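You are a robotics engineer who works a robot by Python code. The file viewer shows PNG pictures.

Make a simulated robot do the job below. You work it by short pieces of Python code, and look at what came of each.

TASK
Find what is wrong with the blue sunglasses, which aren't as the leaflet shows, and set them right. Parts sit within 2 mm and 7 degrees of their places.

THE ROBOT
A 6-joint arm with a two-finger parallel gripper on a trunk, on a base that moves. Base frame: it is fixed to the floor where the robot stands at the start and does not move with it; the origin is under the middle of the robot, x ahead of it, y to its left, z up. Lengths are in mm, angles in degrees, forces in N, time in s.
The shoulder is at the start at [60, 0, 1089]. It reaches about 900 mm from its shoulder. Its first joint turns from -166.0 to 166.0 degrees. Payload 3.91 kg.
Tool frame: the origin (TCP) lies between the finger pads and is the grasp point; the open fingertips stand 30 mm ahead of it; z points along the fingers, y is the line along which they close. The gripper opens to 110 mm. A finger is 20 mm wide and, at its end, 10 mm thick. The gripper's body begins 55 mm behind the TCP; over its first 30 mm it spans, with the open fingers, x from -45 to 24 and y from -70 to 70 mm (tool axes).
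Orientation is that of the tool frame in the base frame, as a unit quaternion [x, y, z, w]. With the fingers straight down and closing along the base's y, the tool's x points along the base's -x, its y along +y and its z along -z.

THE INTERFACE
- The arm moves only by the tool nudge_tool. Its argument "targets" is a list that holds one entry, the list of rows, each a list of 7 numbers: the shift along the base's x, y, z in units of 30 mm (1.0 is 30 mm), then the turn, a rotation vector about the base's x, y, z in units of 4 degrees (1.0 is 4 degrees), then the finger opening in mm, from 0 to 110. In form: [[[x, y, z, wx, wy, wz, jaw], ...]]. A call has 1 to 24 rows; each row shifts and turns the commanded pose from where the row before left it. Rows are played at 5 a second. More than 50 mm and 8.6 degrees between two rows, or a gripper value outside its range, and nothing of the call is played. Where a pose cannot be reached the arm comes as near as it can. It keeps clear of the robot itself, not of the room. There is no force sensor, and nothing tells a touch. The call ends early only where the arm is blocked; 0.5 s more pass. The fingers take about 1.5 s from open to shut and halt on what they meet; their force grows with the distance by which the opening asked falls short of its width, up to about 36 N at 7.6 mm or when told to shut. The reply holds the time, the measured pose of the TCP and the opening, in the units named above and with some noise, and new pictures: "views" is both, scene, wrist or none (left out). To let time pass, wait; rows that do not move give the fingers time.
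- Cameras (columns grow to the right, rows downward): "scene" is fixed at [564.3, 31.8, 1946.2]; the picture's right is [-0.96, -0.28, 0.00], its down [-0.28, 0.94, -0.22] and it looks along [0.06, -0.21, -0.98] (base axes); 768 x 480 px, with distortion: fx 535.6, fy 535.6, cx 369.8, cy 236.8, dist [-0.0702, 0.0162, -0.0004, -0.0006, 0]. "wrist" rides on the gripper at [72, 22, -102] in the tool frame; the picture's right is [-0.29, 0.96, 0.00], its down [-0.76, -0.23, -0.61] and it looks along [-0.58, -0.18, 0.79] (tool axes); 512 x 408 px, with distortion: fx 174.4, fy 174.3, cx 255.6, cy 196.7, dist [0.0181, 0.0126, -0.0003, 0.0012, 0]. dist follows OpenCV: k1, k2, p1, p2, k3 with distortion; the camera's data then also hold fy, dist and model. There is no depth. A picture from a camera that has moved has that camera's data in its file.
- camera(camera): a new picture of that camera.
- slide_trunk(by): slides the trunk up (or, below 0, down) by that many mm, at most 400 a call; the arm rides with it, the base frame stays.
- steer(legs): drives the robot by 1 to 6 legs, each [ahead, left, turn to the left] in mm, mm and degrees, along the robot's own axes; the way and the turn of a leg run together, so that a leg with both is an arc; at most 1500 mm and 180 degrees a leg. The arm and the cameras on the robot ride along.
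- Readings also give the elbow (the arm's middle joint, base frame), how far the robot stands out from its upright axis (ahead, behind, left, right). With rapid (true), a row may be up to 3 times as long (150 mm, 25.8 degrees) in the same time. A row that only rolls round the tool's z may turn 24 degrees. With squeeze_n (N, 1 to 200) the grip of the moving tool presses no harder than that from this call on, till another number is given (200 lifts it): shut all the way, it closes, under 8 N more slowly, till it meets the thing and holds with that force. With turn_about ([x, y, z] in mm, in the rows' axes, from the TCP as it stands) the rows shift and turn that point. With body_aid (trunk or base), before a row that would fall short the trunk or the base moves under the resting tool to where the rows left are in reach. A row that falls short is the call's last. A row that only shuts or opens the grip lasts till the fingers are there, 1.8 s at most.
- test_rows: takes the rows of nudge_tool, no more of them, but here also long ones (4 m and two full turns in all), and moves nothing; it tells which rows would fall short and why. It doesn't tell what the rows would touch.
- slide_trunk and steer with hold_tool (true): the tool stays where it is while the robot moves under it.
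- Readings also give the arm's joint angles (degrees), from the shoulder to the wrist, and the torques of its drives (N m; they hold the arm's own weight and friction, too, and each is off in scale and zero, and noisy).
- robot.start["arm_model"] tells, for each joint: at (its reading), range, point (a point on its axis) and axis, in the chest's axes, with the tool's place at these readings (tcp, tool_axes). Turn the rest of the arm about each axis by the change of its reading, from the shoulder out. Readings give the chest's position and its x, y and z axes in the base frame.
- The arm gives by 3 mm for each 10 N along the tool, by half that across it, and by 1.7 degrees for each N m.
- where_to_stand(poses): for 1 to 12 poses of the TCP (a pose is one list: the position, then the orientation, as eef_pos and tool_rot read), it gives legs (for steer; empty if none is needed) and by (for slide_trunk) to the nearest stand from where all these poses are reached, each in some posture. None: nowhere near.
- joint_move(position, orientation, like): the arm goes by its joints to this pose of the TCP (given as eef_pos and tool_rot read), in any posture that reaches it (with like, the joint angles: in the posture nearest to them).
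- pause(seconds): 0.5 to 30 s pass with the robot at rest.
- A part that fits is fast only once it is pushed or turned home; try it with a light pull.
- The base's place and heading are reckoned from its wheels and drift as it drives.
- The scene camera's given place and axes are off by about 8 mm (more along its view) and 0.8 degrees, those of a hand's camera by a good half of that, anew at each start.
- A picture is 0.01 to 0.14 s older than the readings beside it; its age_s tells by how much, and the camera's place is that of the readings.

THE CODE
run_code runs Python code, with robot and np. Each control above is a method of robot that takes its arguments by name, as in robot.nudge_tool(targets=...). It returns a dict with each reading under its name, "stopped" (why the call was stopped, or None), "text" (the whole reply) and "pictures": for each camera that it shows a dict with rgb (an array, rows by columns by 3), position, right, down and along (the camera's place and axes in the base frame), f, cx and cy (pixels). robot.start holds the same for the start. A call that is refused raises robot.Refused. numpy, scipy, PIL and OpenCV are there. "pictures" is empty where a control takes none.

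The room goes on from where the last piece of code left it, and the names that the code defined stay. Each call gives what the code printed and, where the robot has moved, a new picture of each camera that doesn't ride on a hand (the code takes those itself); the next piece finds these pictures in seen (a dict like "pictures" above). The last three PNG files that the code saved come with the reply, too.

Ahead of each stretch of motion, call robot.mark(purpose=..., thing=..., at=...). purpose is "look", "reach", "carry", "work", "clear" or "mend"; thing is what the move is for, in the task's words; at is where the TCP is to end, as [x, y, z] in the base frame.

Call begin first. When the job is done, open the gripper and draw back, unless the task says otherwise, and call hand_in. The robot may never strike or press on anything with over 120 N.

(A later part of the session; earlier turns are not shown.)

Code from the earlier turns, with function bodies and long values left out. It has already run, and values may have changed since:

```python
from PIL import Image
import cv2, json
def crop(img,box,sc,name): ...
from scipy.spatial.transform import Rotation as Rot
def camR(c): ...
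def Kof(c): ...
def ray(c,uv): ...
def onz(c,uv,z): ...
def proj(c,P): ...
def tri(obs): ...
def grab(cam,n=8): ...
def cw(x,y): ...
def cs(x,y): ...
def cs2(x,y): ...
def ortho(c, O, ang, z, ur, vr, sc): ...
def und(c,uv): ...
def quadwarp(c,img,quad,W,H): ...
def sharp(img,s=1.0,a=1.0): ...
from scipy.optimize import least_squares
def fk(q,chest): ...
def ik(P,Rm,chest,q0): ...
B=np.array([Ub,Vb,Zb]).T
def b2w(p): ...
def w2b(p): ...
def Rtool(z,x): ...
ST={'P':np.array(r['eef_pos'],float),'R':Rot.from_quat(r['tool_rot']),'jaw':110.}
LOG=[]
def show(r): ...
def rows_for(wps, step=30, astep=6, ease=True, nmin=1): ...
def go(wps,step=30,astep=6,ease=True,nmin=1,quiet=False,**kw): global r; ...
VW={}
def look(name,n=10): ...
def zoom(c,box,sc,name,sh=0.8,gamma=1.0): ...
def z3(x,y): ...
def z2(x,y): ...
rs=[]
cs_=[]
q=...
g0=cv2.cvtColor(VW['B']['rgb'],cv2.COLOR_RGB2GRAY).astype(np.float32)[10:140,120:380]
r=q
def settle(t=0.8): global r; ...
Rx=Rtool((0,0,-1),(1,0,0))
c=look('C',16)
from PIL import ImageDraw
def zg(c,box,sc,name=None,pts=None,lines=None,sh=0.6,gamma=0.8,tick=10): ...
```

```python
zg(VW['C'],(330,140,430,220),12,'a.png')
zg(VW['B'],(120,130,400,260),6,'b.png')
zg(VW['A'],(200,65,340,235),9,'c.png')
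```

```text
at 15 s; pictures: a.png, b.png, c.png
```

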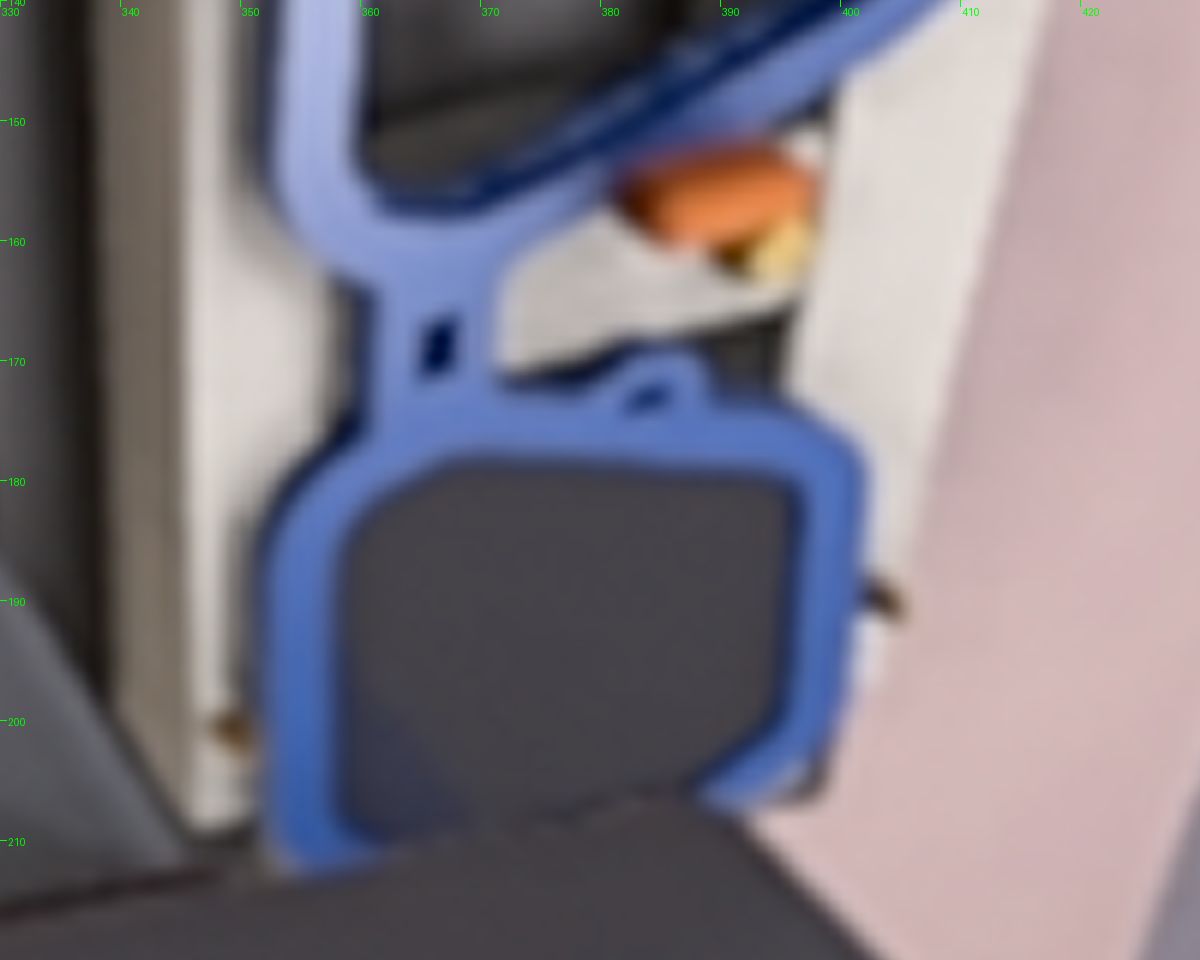

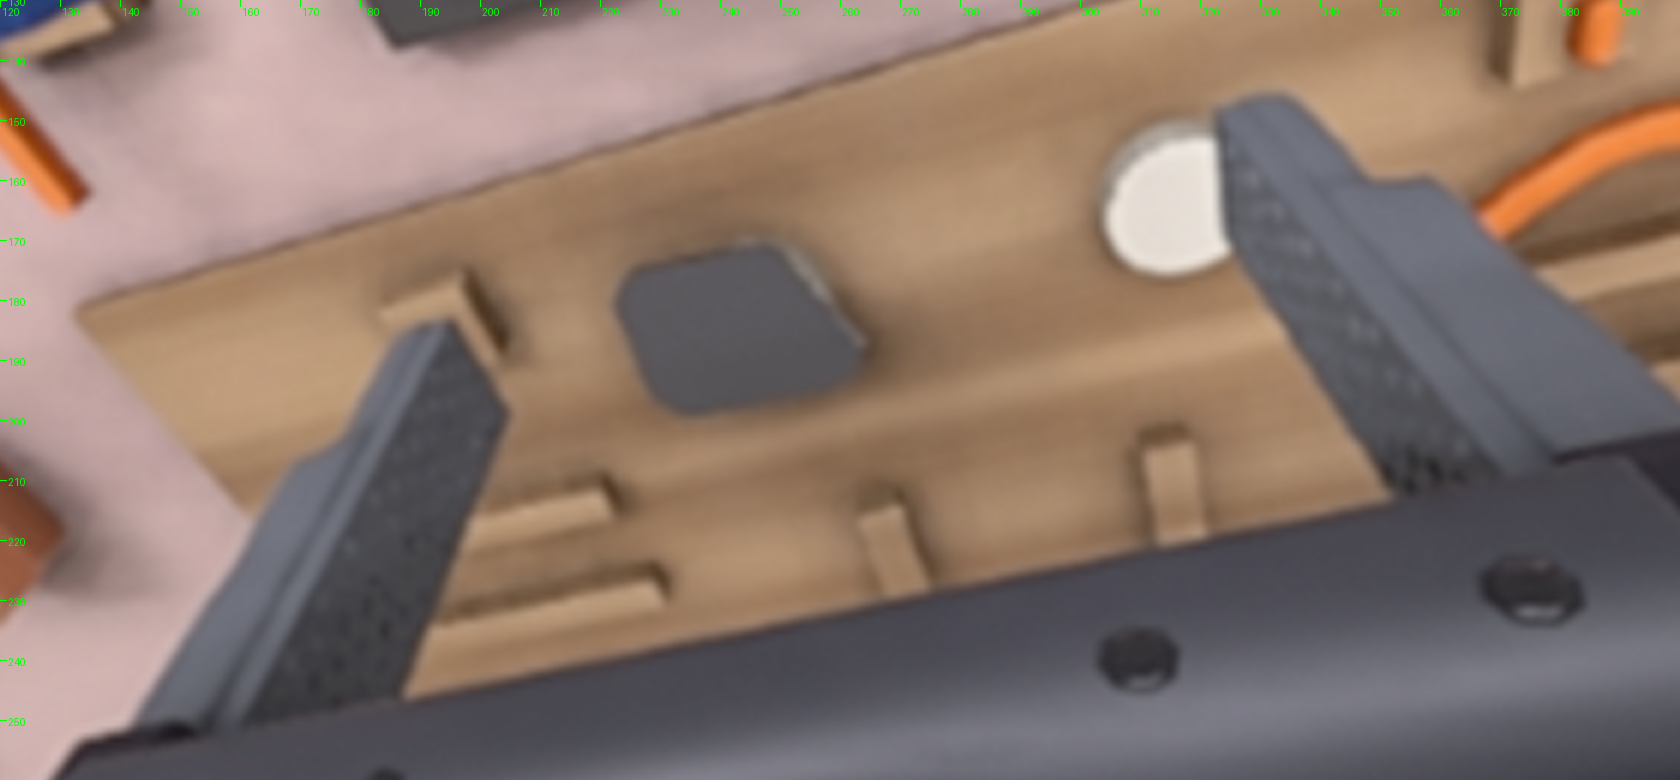

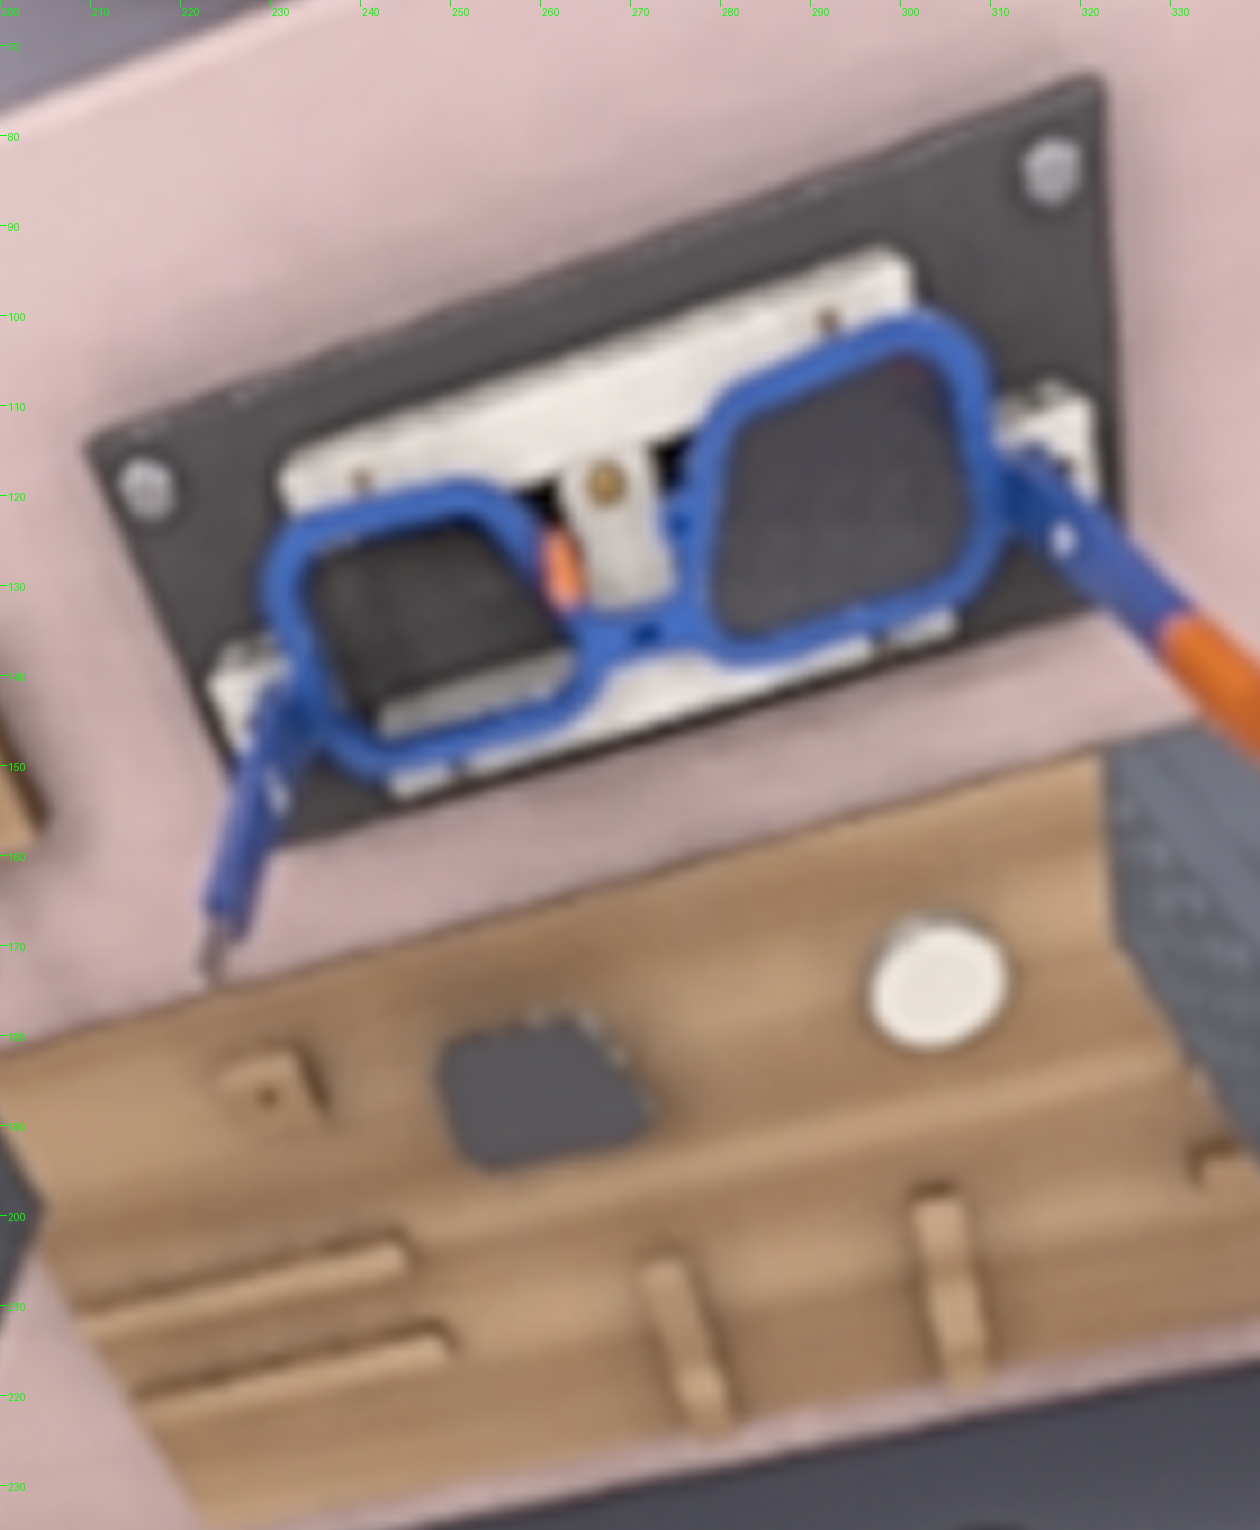

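```python
OBS={'B':{'screwR':(142.9,44.9),'bridge':(256.2,78.8),'padhole':(263.2,46.0),'brass':(245.4,34.5),'plFR':(127.2,33.8),'plBR':(186,138.5),'railRB':(206.4,122.6),'blkBR':(173.5,114.8),'blkFR':(161.1,93.2),
 'hFR':(183,182.3),'hFL':(197,177.2),'r1f':(220.3,211.5),'r1b':(222.5,216.3),'r2f':(229.2,226.7),'r2b':(230.8,231),'restR':(263,216.3),'restL':(270,214.5)},
'C':{'screwR':(430.3,44.7),'plBR':(321.3,72.5),'plFR':(447.8,21),'railRB':(345.2,117.8),'blkBR':(365.5,76),'blkFR':(392.6,66.2),'bridge':(366.6,169.0),'padhole':(383.9,173.3),'brass':(395.2,161.2),'railLB':(346,209.6),
 'hhole':(249.9,69.5),'hFR':(257.5,49.6),'hFL':(264.8,79),'ped':(274.9,209.1),'r1f':(202.3,109.1),'r1b':(193.1,112.9),'r2f':(171.4,120.1),'r2b':(163.2,123.5),'restR':(205.6,168.8),'restL':(210.1,177.3)},
'A':{'screwR':(216.2,119.3),'bridge':(271.8,135.4),'padhole':(275.6,123.1),'brass':(267.1,118.8),'hhole':(229.8,186.9),'ped':(304.2,174.6),'railRB':(244,154.2),'railLB':(306.4,135.2)}}
FING=[(110.1,1,-1,(194.8,183)),(110.1,-1,-1,(205.2,198.7)),(110.1,1,1,(322.3,148.3)),(110.1,-1,1,(324.2,170)),(61.3,1,-1,(220.3,176.8)),(61.3,-1,-1,(228.3,192.8)),(61.3,1,1,(291.4,156.9))]
# nominal mounting
Rs=[];ts=[]
for k in ['W0','B','C']:
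    c=VW[k]; Rt=Rot.from_quat(c['r']['tool_rot']).as_matrix()
    Rs.append(Rt.T@camR(c)); ts.append(Rt.T@(c['position']-np.array(c['r']['eef_pos']))); print(ts[-1].round(2),Rs[-1].T.round(4).tolist())
Rtc0=Rot.from_matrix(Rs).mean().as_matrix(); ttc0=np.mean(ts,0)
def toolpose(c):
    Rt=camR(c)@Rtc0.T
    return np.array(c['r']['eef_pos'],float),Rt
def mk(c,he,dv=None):
    # calibrated camera in bench coordinates
    P,Rt=toolpose(c); P=w2b(P); Rt=B.T@Rt
    if dv is not None: P=P+dv[:3]; Rt=Rot.from_rotvec(np.radians(dv[3:])).as_matrix()@Rt
    Rc=Rt@Rot.from_rotvec(np.radians(he[3:6])).as_matrix()@Rtc0
    d=dict(c); d.update(position=P+Rt@(ttc0+he[:3]),right=Rc[:,0],down=Rc[:,1],along=Rc[:,2],TP=P,TR=Rt); return d
def mkt(he,c=None):
    Rc=Rot.from_rotvec(np.radians(he[3:6])).as_matrix()@Rtc0
    d=dict(VW['B'] if c is None else c); d.update(position=ttc0+he[:3],right=Rc[:,0],down=Rc[:,1],along=Rc[:,2]); return d
def BA(usef=True,sp=0.3,sr=0.08,verbose=True):
    views=list(OBS); names=sorted({n for v in OBS for n in OBS[v] if sum(n in OBS[w_] for w_ in OBS)>1})
    X0=[tri([(mk(VW[v],np.zeros(6)),np.array(OBS[v][n])) for v in views if n in OBS[v]])[0] for n in names]
    def f(x,det=False):
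        he=x[:6]; fz=x[6:9]; dv=x[9:9+6*len(views)].reshape(-1,6); X=dict(zip(names,x[9+6*len(views):].reshape(-1,3))); res=[];D={}
        for i,v in enumerate(views):
            c=mk(VW[v],he,dv[i]); ns=[n for n in OBS[v] if n in X]
            e=proj(c,[X[n] for n in ns])-np.array([OBS[v][n] for n in ns]); res.append(e.ravel()/0.3); D[v]=dict(zip(ns,e.round(1).tolist()))
            k=3 if v=='A' else 1
            res.append(dv[i]/np.array([sp]*3+[sr]*3)/k)
        e=proj(mkt(he),[(sx*(10+fz[1]),sy*(g/2+fz[2]),30+fz[0]) for g,sx,sy,_ in FING])-np.array([q[3] for q in FING]); D['f']=e.round(1).tolist()
        if usef: res.append(e.ravel()/0.3)
        res.append(fz/np.array([0.5,0.3,0.3])); res.append(he/np.array([4,4,4,.5,.5,.5]))
        return (he,fz,dict(zip(views,dv)),X,D) if det else np.concatenate(res)
    o=least_squares(f,np.r_[np.zeros(9+6*len(views)),np.ravel(X0)],loss='soft_l1')
    he,fz,dv,X,D=f(o.x,True); sd=np.sqrt(np.diag(np.linalg.inv(o.jac.T@o.jac)))
    print('cost',o.cost,'he',he.round(2),'sd',sd[:6].round(2),'fz',fz.round(2))
    if verbose:
        for v in dv: print(v,dv[v].round(2))
        for n in X: print(n,X[n].round(1),[D[v].get(n) for v in views])
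    print('fing',D['f'])
    return he,dv,X
BA(False,verbose=False)
HE,DV,XL=BA(True)
```

```text
[  70.3    20.59 -103.64] [[-0.2918, 0.9565, -0.0012], [-0.7601, -0.2327, -0.6067], [-0.5805, -0.1761, 0.795]]
[  70.22   19.82 -104.18] [[-0.2902, 0.957, 0.0032], [-0.7598, -0.2283, -0.6088], [-0.5818, -0.1791, 0.7934]]
[  71.9    21.27 -104.95] [[-0.2904, 0.9569, -0.0009], [-0.7597, -0.2312, -0.6078], [-0.5818, -0.1758, 0.7941]]
cost 9.834391185825824 he [4.3  1.62 0.03 0.06 0.45 0.15] sd [1.49 1.01 4.   0.16 0.28 0.46] fz [-0.  0.  0.]
fing [[1.0, -0.8], [0.7, 0.2], [-2.2, -0.5], [-2.2, -0.6], [0.3, -1.4], [0.9, 0.2], [-2.0, -0.5]]
cost 18.156159609890537 he [ 4.08  0.63  2.03  0.08  0.37 -0.2 ] sd [0.88 0.56 1.21 0.15 0.27 0.19] fz [-0.03 -0.34  0.54]
B [-0.22  0.17 -0.1   0.01  0.01 -0.07]
C [ 0.14 -0.11  0.19 -0.02 -0.    0.07]
A [ 0.56 -0.49 -0.77 -0.16 -0.09  0.02]
blkBR [ 91.1  19.4 827.7] [[0.0, 0.0], [0.0, -0.0], None]
blkFR [ 91.3   1.3 828.3] [[0.2, 0.1], [0.1, -0.1], None]
brass [  7.9 -12.8 831.6] [[0.1, 0.1], [0.2, -0.3], [0.3, 0.0]]
bridge [  7.6  14.3 833.2] [[0.1, -0.0], [-0.0, 0.0], [-0.3, 0.1]]
hFL [112.   94.7 811.2] [[-0.0, -0.0], [-0.0, 0.0], None]
hFR [132.2  95.5 813.4] [[-0.1, -0.0], [-0.0, 0.0], None]
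hhole [122.1 105.2 811.2] [None, [0.0, -0.1], [0.2, 0.1]]
padhole [ -3.   -3.1 833.2] [[0.2, 0.0], [0.1, -0.1], [-0.2, 0.0]]
ped [-38.8 120.2 810.5] [None, [-0.0, 0.0], [-0.0, -0.0]]
plBR [101.5  46.5 807.8] [[-0.4, -0.1], [-0.1, 0.1], None]
plFR [102.4 -41.8 807.6] [[-0.1, -0.0], [-0.0, 0.0], None]
r1b [106.3 167.6 813.3] [[0.3, 0.3], [0.1, -0.2], None]
r1f [106.6 158.2 811.9] [[0.1, 0.0], [0.0, -0.0], None]
r2b [106.  200.5 814.2] [[0.0, 0.0], [0.0, -0.0], None]
r2f [106.2 192.4 811.7] [[-0.1, -0.1], [-0.1, 0.1], None]
railLB [-49.4  32.3 828.9] [None, [-0.0, 0.1], [-0.1, -0.0]]
railRB [ 64.3  34.1 828.7] [[-0.3, -0.0], [-0.2, 0.3], [-0.1, -0.2]]
restL [ 36.1 184.  812.9] [[0.0, 0.0], [0.0, -0.0], None]
restR [ 47.6 184.6 812.2] [[-0.2, -0.3], [-0.1, 0.2], None]
screwR [ 92.8 -32.3 811.3] [[0.1, 0.0], [0.1, -0.1], [0.1, -0.0]]
fing [[0.2, -0.2], [-0.3, 0.4], [0.1, 0.2], [-0.3, -0.4], [-0.1, -0.7], [0.2, 0.5], [-0.1, 0.1]]
at 15 s; pictures: none, as the robot has not moved
```

```python
for k in ['W0','W1','A','B','C']:
    c=VW[k]; rr=c['r']; Rt=camR(c)@Rtc0.T; Pc=c['position']-Rt@ttc0
    ca=np.array(rr['chest axes']).T
    pf,Rf,_=fk(rr['joint angles'],np.zeros(3)); pf=ca@pf+rr['chest position']; Rf=ca@Rf
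    print(k,'eef',w2b(rr['eef_pos']).round(2),'cam',w2b(Pc).round(2),'fk',w2b(pf).round(2),'cmd',w2b(c['cmd'][0]).round(2) if 'cmd' in c else None)
    Re=Rot.from_quat(rr['tool_rot']).as_matrix()
    print('   rot cam-eef',(np.degrees(Rot.from_matrix(Rt@Re.T).as_rotvec())@B).round(2),'fk-eef',(np.degrees(Rot.from_matrix(Rf@Re.T).as_rotvec())@B).round(2))
for q,cc in zip(rs,cs_):
    Rt=camR(cc)@Rtc0.T; print(w2b(cc['position']-Rt@ttc0).round(2), w2b(q['eef_pos']).round(2),cc['age_s'])
print(LOG[-1]['text']); print(r['text'])
```

```text
W0 eef [ 311.87 -366.63 1215.4 ] cam [ 311.53 -366.38 1214.69] fk [ 310.92 -366.32 1215.46] cmd None
   rot cam-eef [-0.1   0.07 -0.06] fk-eef [-0.06  0.09  0.01]
W1 eef [ 179.89 -159.74 1215.9 ] cam [ 181.53 -160.48 1215.94] fk [ 180.42 -158.8  1216.07] cmd None
   rot cam-eef [ 0.09 -0.02  0.01] fk-eef [ 0.03  0.01 -0.08]
A eef [  24.84   -8.61 1031.1 ] cam [  25.4   -9.4 1029.9] fk [  25.21   -7.94 1030.56] cmd [  25.  -10. 1030.]
   rot cam-eef [-0.04 -0.07 -0.05] fk-eef [-0.01 -0.08 -0.04]
B eef [ 25.65  79.57 905.3 ] cam [ 26.67  80.21 905.31] fk [ 25.65  81.2  905.49] cmd [ 25.  80. 905.]
   rot cam-eef [ 0.02 -0.18  0.04] fk-eef [-0.04 -0.07 -0.13]
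C eef [ 49.53 120.22 894.4 ] cam [ 50.56 119.35 895.11] fk [ 48.67 119.82 895.83] cmd [ 48. 118. 895.]
   rot cam-eef [-0.07  0.03  0.02] fk-eef [-0.1   0.    0.02]
[ 25.99  80.27 904.75] [ 25.7   79.48 905.3 ] 0.081
[ 26.67  80.22 905.31] [ 25.65  79.57 905.4 ] 0.091
[ 26.67  80.21 905.31] [ 25.65  79.57 905.3 ] 0.069
[ 26.67  80.21 905.31] [ 25.65  79.57 905.3 ] 0.079
[ 26.67  80.21 905.31] [ 25.65  79.57 905.3 ] 0.09
[ 26.67  80.21 905.31] [ 25.65  79.57 905.3 ] 0.067
time_s: 14.0
eef_pos: [765.5, -293.1, 894.5]
tool_rot: [-0.481, 0.877, 0.001, -0.002]
grip_width: 61.3
joint angles: [32.6, 56.1, 0.0, 68.6, -0.1, 55.4, -89.8]
joint torques: [-0.13, -15.51, 0.14, -4.05, -0.04, 0.23, 0.01]
elbow: [546.2, -149.0, 1315.5]
joints allow a turn about the tool's z of: [260.0, -80.0]
trunk travel left (down, up): [-529.0, 61.0]
robot x, y, heading: [244.7, 0.8, 0.2]
stands out: [580.0, 296.0, 296.0, 366.0]
chest position: [246.1, -0.9, 1089.2]
chest axes: [[1.0, 0.0041, -0.0009], [-0.0041, 1.0, 0.0003], [0.0009, -0.0003, 1.0]]
time_s: 14.8
eef_pos: [765.4, -293.1, 894.4]
tool_rot: [-0.481, 0.877, 0.0, -0.001]
grip_width: 61.3
joint angles: [32.6, 56.1, 0.0, 68.6, -0.1, 55.4, -89.8]
joint torques: [-0.22, -16.0, -0.2, -3.93, -0.07, 0.14, 0.01]
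elbow: [546.2, -149.0, 1315.5]
trunk travel left (down, up): [-529.0, 61.0]
robot x, y, heading: [244.7, 0.8, 0.2]
stands out: [580.0, 296.0, 296.0, 366.0]
chest position: [246.1, -0.9, 1089.2]
chest axes: [[1.0, 0.0042, -0.0009], [-0.0042, 1.0, 0.0003], [0.0009, -0.0003, 1.0]]
at 15 s; pictures: none, as the robot has not moved
```

```python
def toolpose(c):
    if 'tp' in c: return c['tp']
    rr=c['r']; Rt=camR(c)@Rtc0.T; Pc=c['position']-Rt@ttc0
    ca=np.array(rr['chest axes']).T
    pf,Rf,_=fk(rr['joint angles'],np.zeros(3)); pf=ca@pf+rr['chest position']; Rf=ca@Rf
    Re=Rot.from_quat(rr['tool_rot']).as_matrix()
    P=0.42*np.array(rr['eef_pos'])+0.33*Pc+0.25*pf
    c['tp']=(P,Rot.from_matrix([Rt,Re,Rf]).mean([.4,.35,.25]).as_matrix()); return c['tp']
HE,DV,XL=BA(True,sp=0.35,sr=0.06)
def cam(n): return mk(VW[n],HE,DV.get(n))
def orth(c,z,ur,vr,sc,name=None,lines=None,pts=None,sh=0.6,gamma=0.8,tick=5):
    us=np.arange(ur[0],ur[1],1/sc); vs=np.arange(vr[1],vr[0],-1/sc); uu,vv=np.meshgrid(us,vs)
    q=proj(c,np.stack([uu,vv,uu*0+z],-1).reshape(-1,3)).reshape(len(vs),len(us),2).astype(np.float32)
    img=sharp(c['rgb'],1.0,sh); img=(255*(img/255)**gamma).astype(np.float32)
    im=Image.fromarray(cv2.remap(img,q[...,0],q[...,1],cv2.INTER_CUBIC).clip(0,255).astype(np.uint8)); d=ImageDraw.Draw(im)
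    T=lambda u,v:((u-ur[0])*sc,(vr[1]-v)*sc)
    for u in range(int(np.ceil(ur[0]/tick))*tick,int(ur[1]),tick): X,_=T(u,0); d.line([(X,0),(X,6)],fill=(0,255,0)); d.text((X+2,6),str(u),fill=(0,255,0))
    for v in range(int(np.ceil(vr[0]/tick))*tick,int(vr[1]),tick): _,Y=T(0,v); d.line([(0,Y),(6,Y)],fill=(0,255,0)); d.text((8,Y-4),str(v),fill=(0,255,0))
    cols=[(0,255,0),(255,255,0),(0,255,255),(255,0,255),(255,255,255)]
    for i,l in enumerate(lines or []): d.line([T(p_[0],p_[1]) for p_ in l],fill=cols[i%5])
    if pts is not None:
        for p_ in pts: X,Y=T(p_[0],p_[1]); d.line([(X-3,Y),(X+3,Y)],fill=(0,255,0)); d.line([(X,Y-3),(X,Y+3)],fill=(0,255,0))
    if name: im.save(name)
    return im
def stack(ims,name,vert=True):
    W=max(i.width for i in ims) if vert else sum(i.width for i in ims); H=sum(i.height for i in ims) if vert else max(i.height for i in ims)
    o=Image.new('RGB',(W,H)); k=0
    for i in ims:
        o.paste(i,(0,k) if vert else (k,0)); k+=i.height if vert else i.width
    o.save(name)
zf=XL['bridge'][2]
stack([orth(cam(n),zf,(-70,90),(-32,38),10) for n in 'BC'],'a.png')
stack([orth(cam(n),814,(22,88),(90,150),9) for n in 'ABC'],'b.png',False)
```

```text
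cost 16.140875262428164 he [ 4.32  1.02  2.42  0.22  0.22 -0.11] sd [0.83 0.54 1.22 0.14 0.25 0.18] fz [-0.03 -0.35  0.5 ]
B [-0.1  -0.01 -0.06 -0.   -0.   -0.03]
C [ 0.05  0.04  0.15 -0.    0.    0.03]
A [ 0.51 -0.23 -0.97 -0.04 -0.02 -0.02]
blkBR [ 91.   19.8 828.8] [[-0.0, -0.0], [-0.0, 0.0], None]
blkFR [ 91.1   1.7 829.3] [[0.2, 0.0], [0.1, -0.1], None]
brass [  8.2 -12.  832.8] [[0.1, 0.1], [0.2, -0.3], [0.3, 0.1]]
bridge [  8.   14.9 834.4] [[0.1, -0.1], [-0.0, 0.0], [-0.3, 0.1]]
hFL [111.9  94.6 812.5] [[-0.1, -0.0], [-0.0, 0.0], None]
hFR [131.9  95.3 814.8] [[-0.1, -0.0], [-0.0, 0.0], None]
hhole [121.9 104.9 813.2] [None, [0.0, -0.1], [0.2, 0.0]]
padhole [ -2.6  -2.4 834.4] [[0.1, 0.0], [0.0, -0.1], [-0.2, 0.1]]
ped [-38.  120.3 812.3] [None, [-0.0, 0.0], [-0.0, -0.0]]
plBR [101.3  46.7 809.1] [[-0.4, -0.1], [-0.1, 0.1], None]
plFR [102.  -41.  808.7] [[-0.1, -0.0], [-0.0, 0.0], None]
r1b [106.4 167.1 814.7] [[0.3, 0.2], [0.1, -0.2], None]
r1f [106.6 157.7 813.3] [[0.0, 0.0], [0.0, -0.0], None]
r2b [106.1 199.9 815.6] [[0.0, 0.0], [0.0, -0.0], None]
r2f [106.3 191.7 813.1] [[-0.1, -0.1], [-0.1, 0.1], None]
railLB [-48.7  32.8 830.3] [None, [-0.0, 0.0], [-0.0, -0.0]]
railRB [ 64.3  34.4 829.8] [[-0.4, -0.0], [-0.2, 0.3], [-0.1, -0.3]]
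restL [ 36.6 183.5 814.4] [[0.1, 0.1], [0.0, -0.1], None]
restR [ 48.  184.1 813.6] [[-0.2, -0.2], [-0.1, 0.2], None]
screwR [ 92.5 -31.5 812.5] [[0.1, 0.1], [0.1, -0.1], [0.1, -0.1]]
fing [[0.3, -0.1], [-0.2, 0.4], [0.2, 0.1], [-0.2, -0.4], [-0.1, -0.7], [0.3, 0.5], [-0.1, 0.1]]
at 15 s; pictures: a.png, b.png
```

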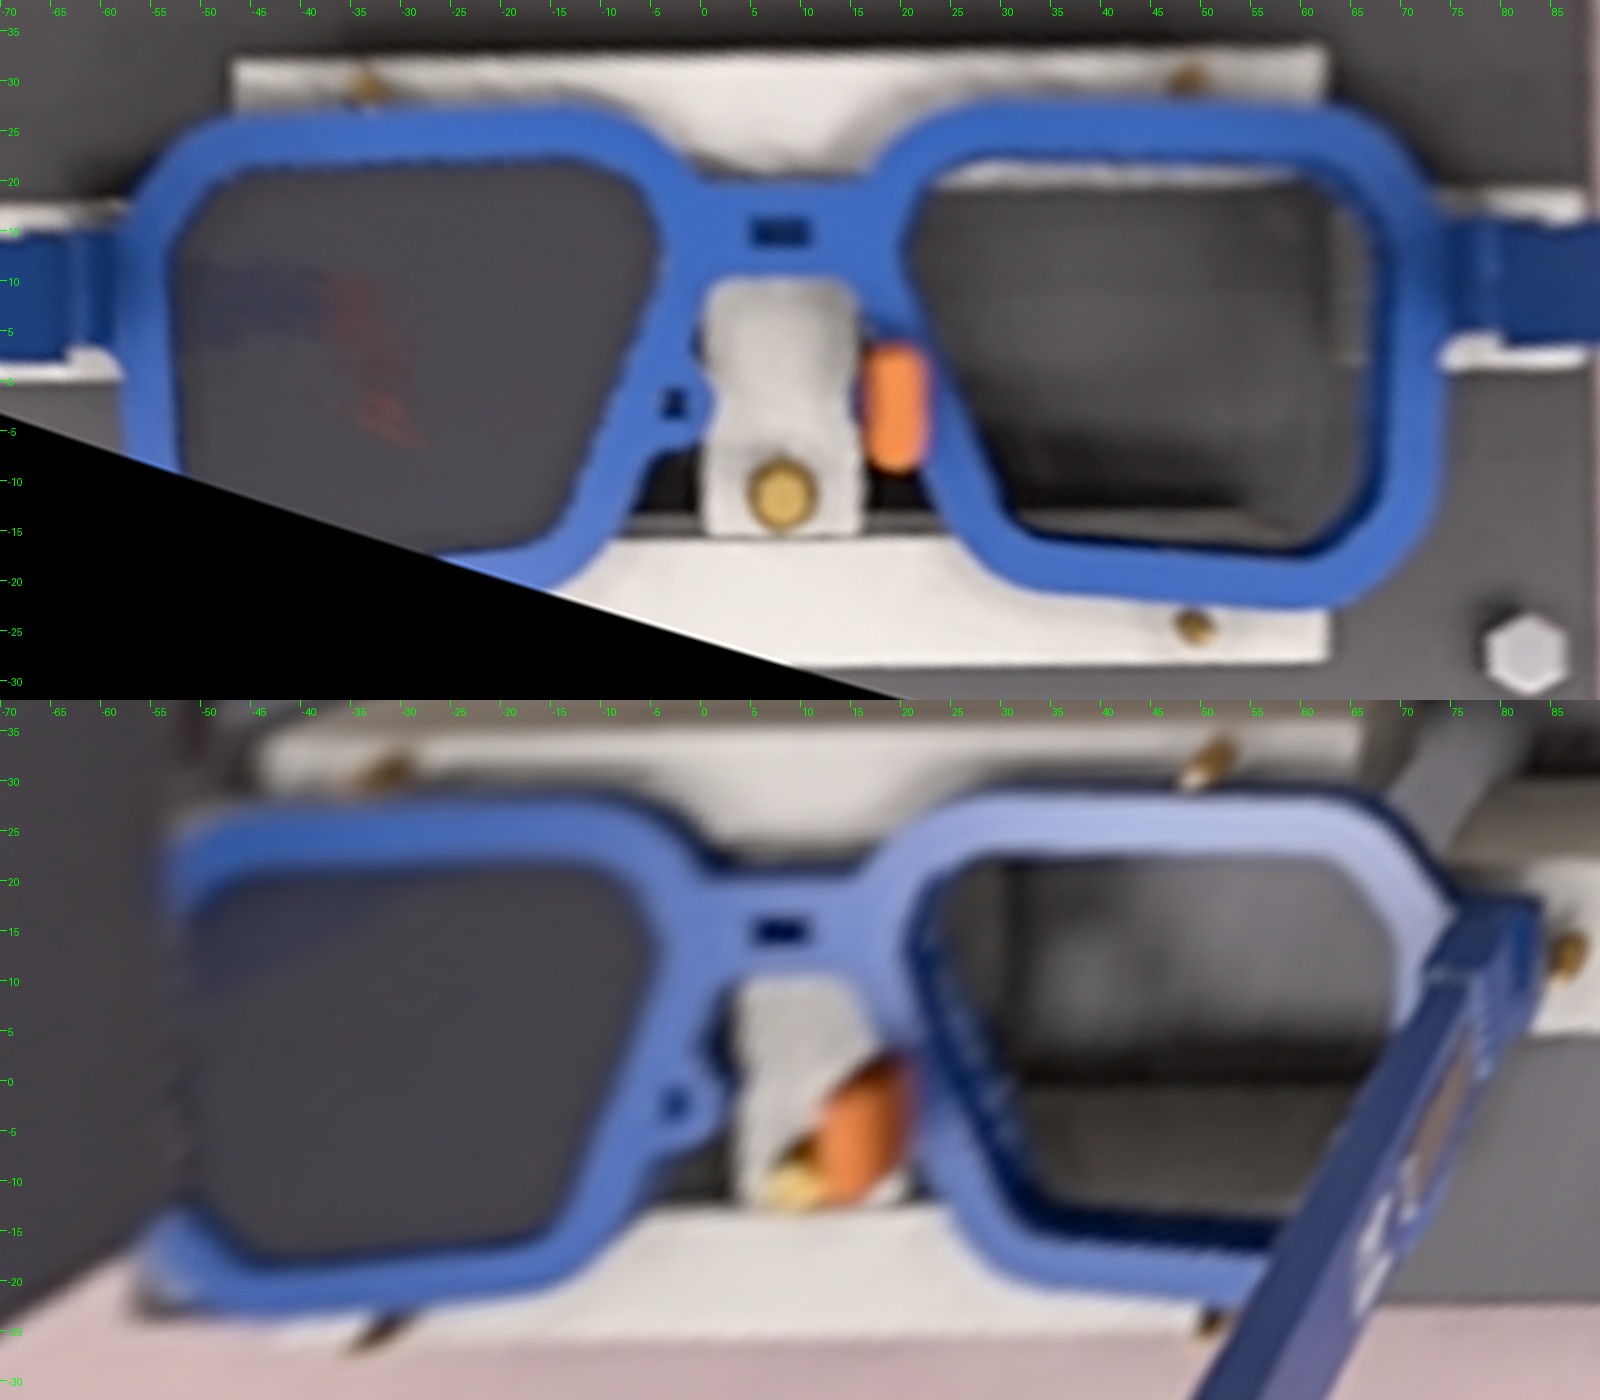

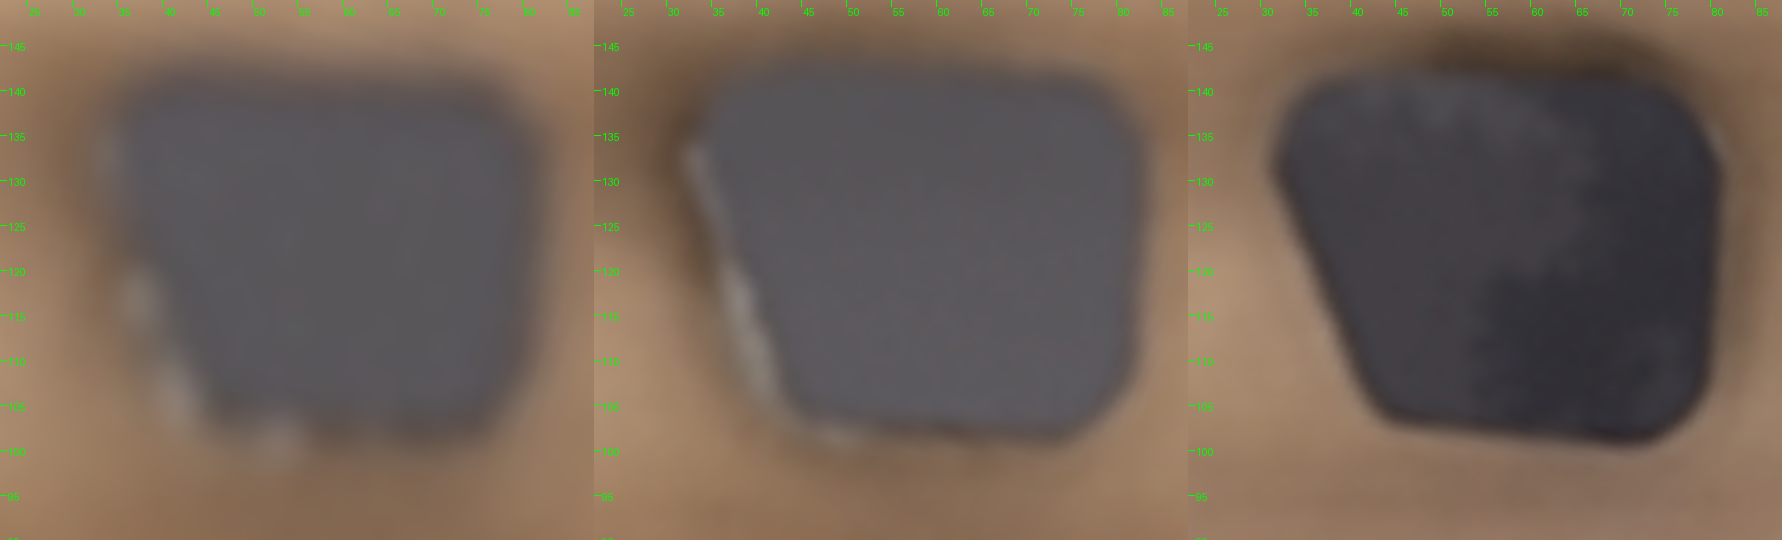

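```python
from scipy.ndimage import map_coordinates, gaussian_filter1d, spline_filter
def edge(img,q,n,rng=2.5,sign=0,sm=0.35):
    # img: HxW or HxWxC float; q points, n unit normals (px); returns offset along n and strength
    ts=np.arange(-rng-1,rng+1.001,0.1); P=q[:,None,:]+ts[None,:,None]*n[:,None,:]
    chans=[img] if img.ndim==2 else [img[...,k] for k in range(img.shape[2])]
    G=np.array([gaussian_filter1d(map_coordinates(ch,[P[...,1],P[...,0]],order=3,mode='nearest'),sm/0.1,axis=1,order=1)*10 for ch in chans])
    g=np.sqrt((G**2).sum(0)) if sign==0 else sign*G.sum(0)
    g=np.where(np.abs(ts)[None,:]<=rng+1e-6,g,-1e9); i=g.argmax(1); ok=np.abs(ts[i])<rng-0.05
    ar=np.arange(len(q)); a,b,c_=g[ar,i-1],g[ar,i],g[ar,i+1]
    off=ts[i]+np.where(ok,0.1*0.5*(a-c_)/np.minimum(a-2*b+c_,-1e-9),0)
    return off,np.where(ok,b,0)
def resample(P,ds,closed=True):
    P=np.array(P,float); Q=np.vstack([P,P[:1]]) if closed else P
    sarc=np.r_[0,np.cumsum(np.linalg.norm(np.diff(Q,axis=0),axis=1))]; t=np.linspace(0,sarc[-1],int(sarc[-1]/ds)+1,endpoint=not closed)
    return np.array([np.interp(t,sarc,Q[:,k]) for k in range(Q.shape[1])]).T
def normals(q):
    t=np.roll(q,-1,0)-np.roll(q,1,0); t/=np.linalg.norm(t,axis=1,keepdims=True); return np.c_[t[:,1],-t[:,0]]
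def trace(c,P,z,img,sign=0,it=3,rng=2.0):
    P=resample(P,1.0)
    for k in range(it):
        q=proj(c,np.c_[P,np.full(len(P),z)]); n=normals(q)
        n*=np.sign(((q-q.mean(0))*n).sum(1).mean())
        off,st=edge(img,q,n,rng if k==0 else 1.2,sign)
        off=np.where(st>0,off,0)
        P=onz(c,q+off[:,None]*n,z)[:,:2]
        P=resample(gaussian_filter1d(P,0.8,axis=0,mode='wrap'),1.0) if k<it-1 else P
    return P
cB=cam('B'); f=cB['rgb'].astype(float); bl=f[...,2]-f[...,0]
init=[(20,13.5),(21,18),(24,21.5),(28.5,23.2),(61,23),(66,21),(69,17),(69.7,13),(68.8,-11),(66,-16),(60,-17.8),(34,-16),(31,-14.5),(29,-11.5)]
RIM=trace(cB,init,zf,bl,sign=1)
yaw0=np.radians(0.8)
def R2(a): return np.array([[np.cos(a),-np.sin(a)],[np.sin(a),np.cos(a)]])
F0=XL['bridge'][:2].copy()
loc=(RIM-F0)@R2(yaw0)
mir=(loc*[-1,1])@R2(yaw0).T+F0
cl=lambda P:np.vstack([P,P[:1]])
stack([orth(cam(n),zf,(-70,90),(-32,38),10,lines=[cl(RIM),cl(mir)]) for n in 'BC'],'a.png')
print(loc.min(0),loc.max(0))
```

```text
[ 12.31997362 -33.53689834] [61.58103176  7.49331   ]
at 15 s; pictures: a.png
```

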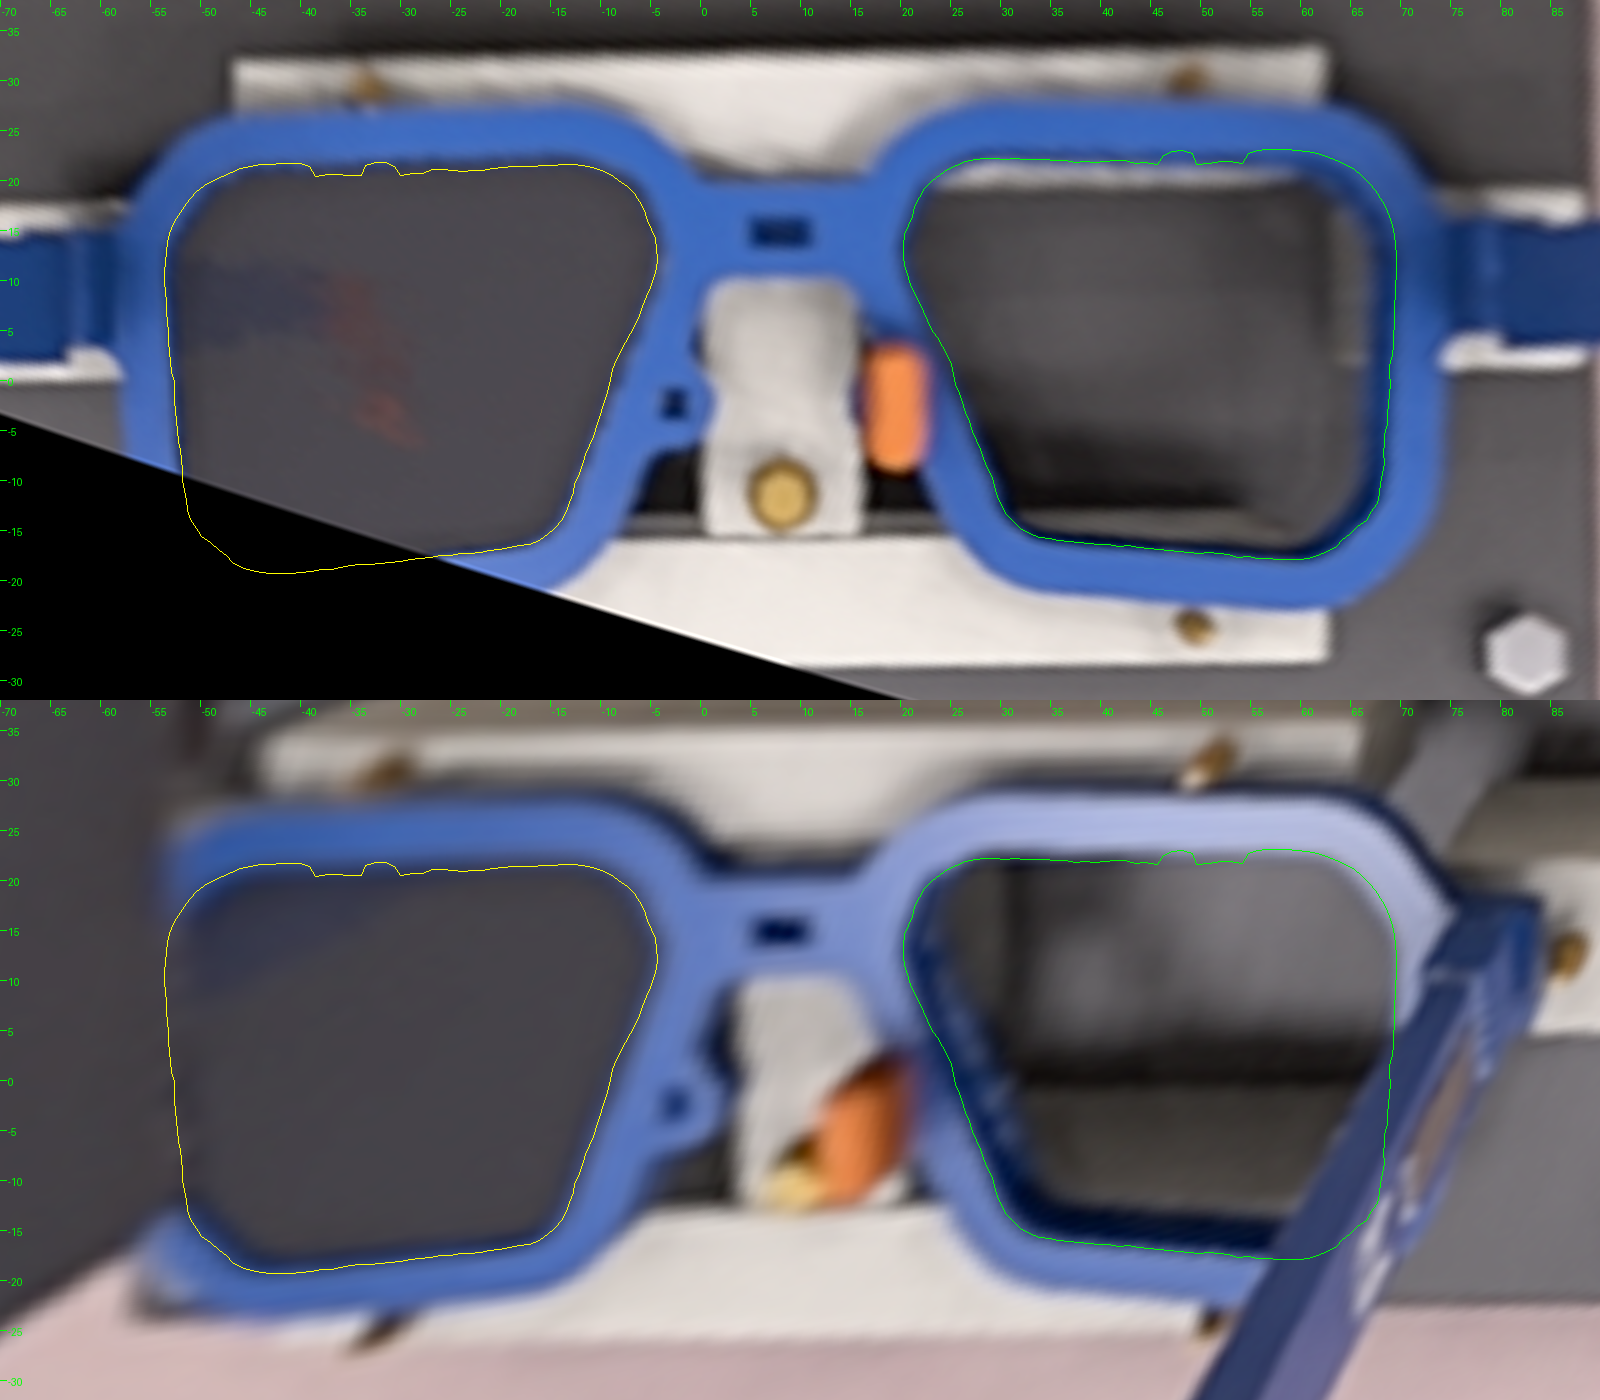

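```python
def rquad(p,ns=14,na=8):
    Vv=np.array(p[:8]).reshape(4,2); out=[]; arcs=[]
    for i in range(4):
        a,b,c_=Vv[i-1],Vv[i],Vv[(i+1)%4]; d1=(a-b)/np.linalg.norm(a-b); d2=(c_-b)/np.linalg.norm(c_-b)
        th=np.arccos(d1@d2); rr=p[8+i]; t=rr/np.tan(th/2); C=b+(d1+d2)/np.linalg.norm(d1+d2)*rr/np.sin(th/2)
        a1=np.arctan2(*(b+d1*t-C)[::-1]); a2=np.arctan2(*(b+d2*t-C)[::-1]); da=(a2-a1+np.pi)%(2*np.pi)-np.pi
        aa=a1+da*np.linspace(0,1,na); arcs.append(C+rr*np.c_[np.cos(aa),np.sin(aa)])
    for i in range(4):
        out.append(arcs[i]); out.append(np.linspace(arcs[i][-1],arcs[(i+1)%4][0],ns+2)[1:-1])
    return np.vstack(out)
def sdist(Q,P):
    # signed distance of points Q to closed polyline P (positive on the normals() side)
    A_=P; D=np.roll(P,-1,0)-P; L2=(D**2).sum(1)+1e-12
    t=(((Q[:,None]-A_)*D).sum(2)/L2).clip(0,1); E=Q[:,None]-(A_+t[...,None]*D); d=np.linalg.norm(E,axis=2); i=d.argmin(1); ar=np.arange(len(Q))
    return d[ar,i]*np.sign(E[ar,i,0]*D[i,1]-E[ar,i,1]*D[i,0])
RIM=trace(cB,init,zf,f[...,2],sign=1)
loc=(RIM-F0)@R2(yaw0)
o=least_squares(lambda p:sdist(loc,rquad(p)),[9.5,8,23,-31,60,-34,62,7.5,8,6,8,9],loss='soft_l1',f_scale=0.1)
RP=o.x; print(RP.round(2),np.std(o.fun))
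Vv=RP[:8].reshape(4,2); print([np.degrees(np.arctan2(*(Vv[(i+1)%4]-Vv[i])[::-1])).round(2) for i in range(4)])
RIML=rquad(RP); print(RIML.min(0),RIML.max(0))
LC=(RIML.min(0)+RIML.max(0))/2; print('centre',LC)
# left lens
initL=((np.array(init)-F0)@R2(yaw0)*[-1,1])@R2(yaw0).T+F0
q=proj(cB,np.c_[(RIML*[-1,1])@R2(yaw0).T+F0,np.full(len(RIML),zf)]); n=normals(q); n*=np.sign(((q-q.mean(0))*n).sum(1).mean())
off,st=edge(f[...,2],q,n,2,1); ok=(q[:,1]>3)&(st>5); EL=onz(cB,(q+off[:,None]*n)[ok],zf)[:,:2]
def g(x): return sdist(((EL-F0-x[:2])@R2(x[2]))*[-1,1],RIML)-x[3]
o=least_squares(g,[0,0,yaw0,0],loss='soft_l1',f_scale=0.1); print('left lens',o.x[:2],np.degrees(o.x[2]),o.x[3],np.std(o.fun))
# lens as slab
from scipy.spatial import ConvexHull
def lensP(x,shr):
    P=RIML-LC; P=P-shr*normals(P); return P@R2(np.radians(x[2])).T+x[:2]
def sil(c,P,z0,z1):
    q=proj(c,np.vstack([np.c_[P,np.full(len(P),z0)],np.c_[P,np.full(len(P),z1)]])); return q[ConvexHull(q).vertices]
x=np.array([57.5,122,-1,817,3,0.3])
for it in range(4):
    E={}
    for nme in 'ABC':
        c=cam(nme); f_=c['rgb'].astype(float); q=resample(sil(c,lensP(x,x[5]),x[3],x[3]-x[4]),1.0); n=normals(q)
        off,st=edge(f_[...,0],q,n,2.0,1); E[nme]=(c,(q+off[:,None]*n)[st>4])
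    def g(x): return np.r_[np.concatenate([sdist(e,sil(c,lensP(x,x[5]),x[3],x[3]-x[4]))*(0.5 if k=='A' else 1) for k,(c,e) in E.items()]),(x[4]-3)*0.1]
    o=least_squares(g,x,loss='soft_l1',f_scale=0.2,diff_step=None,x_scale=1); x=o.x; print(x.round(2),np.std(o.fun))
LX=x
stack([zg(E[k][0],bx,12,lines=[cl(sil(E[k][0],lensP(x,x[5]),x[3],x[3]-x[4]))]) for k,bx in [('B',(215,160,272,210)),('C',(222,115,282,175))]],'a.png',False)
```

```text
[  6.98   8.58  23.24 -31.11  59.77 -34.43  62.28   6.73   9.69   5.33
   9.98  11.67] 0.1152333042732009
[np.float64(-67.72), np.float64(-5.2), np.float64(86.51), np.float64(178.08)]
[ 11.99111577 -33.49823965] [61.55132958  8.0786851 ]
centre [ 36.77122267 -12.70977727]
left lens [ 0.17618907 -0.41553182] 0.03435235301706645 0.047131550899178004 0.13878612246579133
[ 5.7520e+01  1.2081e+02 -6.0000e-01  8.1818e+02  3.0000e+00  4.2000e-01] 0.5059046504094001
[ 5.7530e+01  1.2081e+02 -5.3000e-01  8.1816e+02  2.9300e+00  4.2000e-01] 0.4869959565700461
[ 5.7530e+01  1.2081e+02 -5.4000e-01  8.1817e+02  2.9500e+00  4.2000e-01] 0.4873474725610834
[ 5.7530e+01  1.2081e+02 -5.2000e-01  8.1815e+02  2.9200e+00  4.2000e-01] 0.48681939982396166
at 15 s; pictures: a.png
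```

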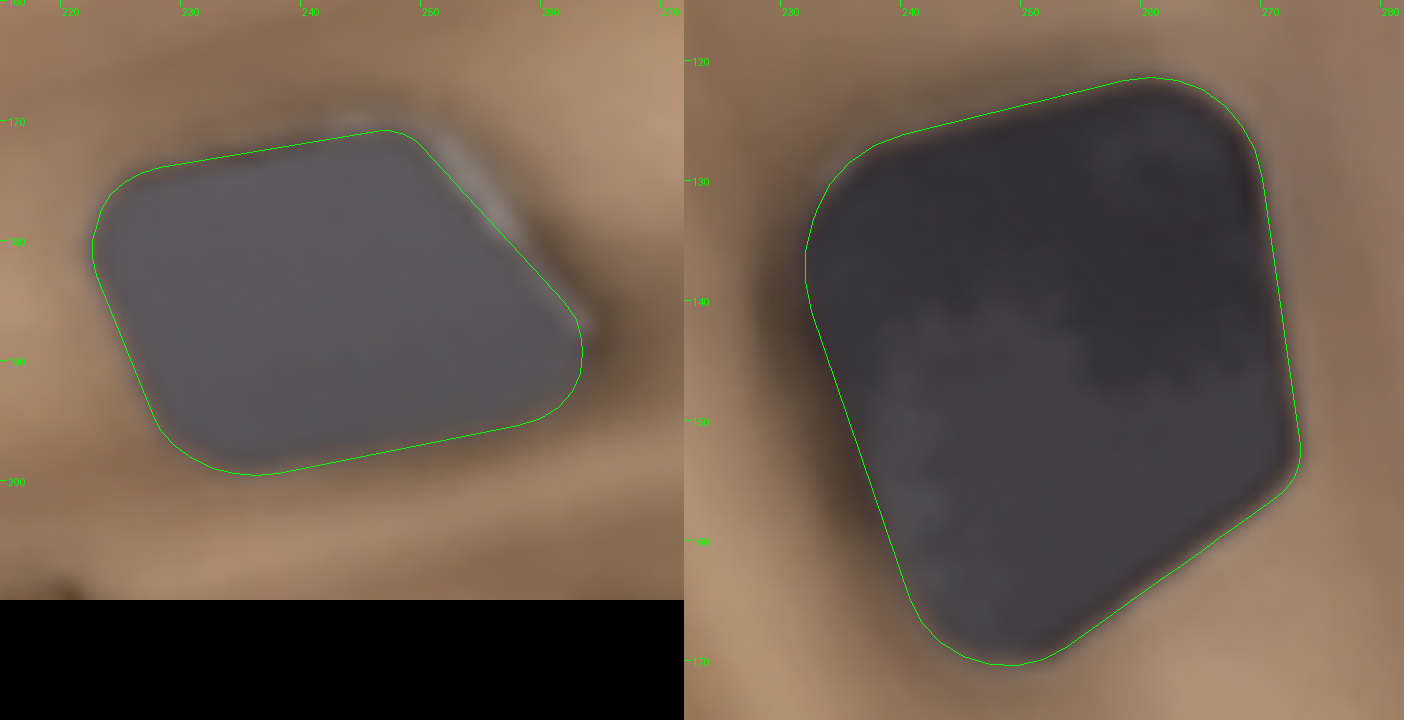

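```python
def Ryaw(a): return Rtool((0,0,-1),(np.cos(np.radians(a)),np.sin(np.radians(a)),0))
cC=cam('C'); offs=cC['TP']-w2b(ST['P']); print('actual-cmd',offs)
tgt=np.array([59.5,120.6,855])
robot.mark(purpose='reach',thing='the loose lens',at=b2w((59.5,120.6,846)).tolist())
go([(tgt-offs,Ryaw(-4.1),50)],step=15,quiet=True)
settle(0.6)
c=look('D',16); cD=mk(c,HE); print(cD['TP'])
def fingers(g,z0=-50):
    return [np.array([(10,sy*g/2,z0),(10,sy*g/2,30),(-10,sy*g/2,30),(-10,sy*g/2,z0)]) for sy in (-1,1)]
def dense(P,n=12): return np.vstack([np.linspace(P[i],P[i+1],n) for i in range(len(P)-1)])
ct=mkt(HE)
zg(c,(170,110,340,250),9,'a.png',lines=[cl(sil(cD,lensP(LX,LX[5]),LX[3],LX[3]-LX[4]))]+[proj(ct,dense(p_)) for p_ in fingers(r['grip_width'])])
zoom(c,(0,0,512,300),3,'c.png')
```

```text
actual-cmd [1.70013366 1.86903003 0.14383024]
t 17.0 bench [ 58.3 120.2 856.1] x [ 0.997 -0.075  0.   ] z [ 0.  0. -1.] grip 50.2 stopped None
  q [33.6, 60.4, 0.0, 68.4, 0.0, 51.1, -86.8] tau [-0.44, -16.21, -0.22, -3.75, -0.07, 0.1, -0.01] chest [246.1, -1.0, 1089.2]
  err [0.49 1.47 1.24] [ 0.    0.   -0.21]
[ 58.9654915  119.5441032  855.33456499]
at 17 s; pictures: scene, a.png, c.png
```

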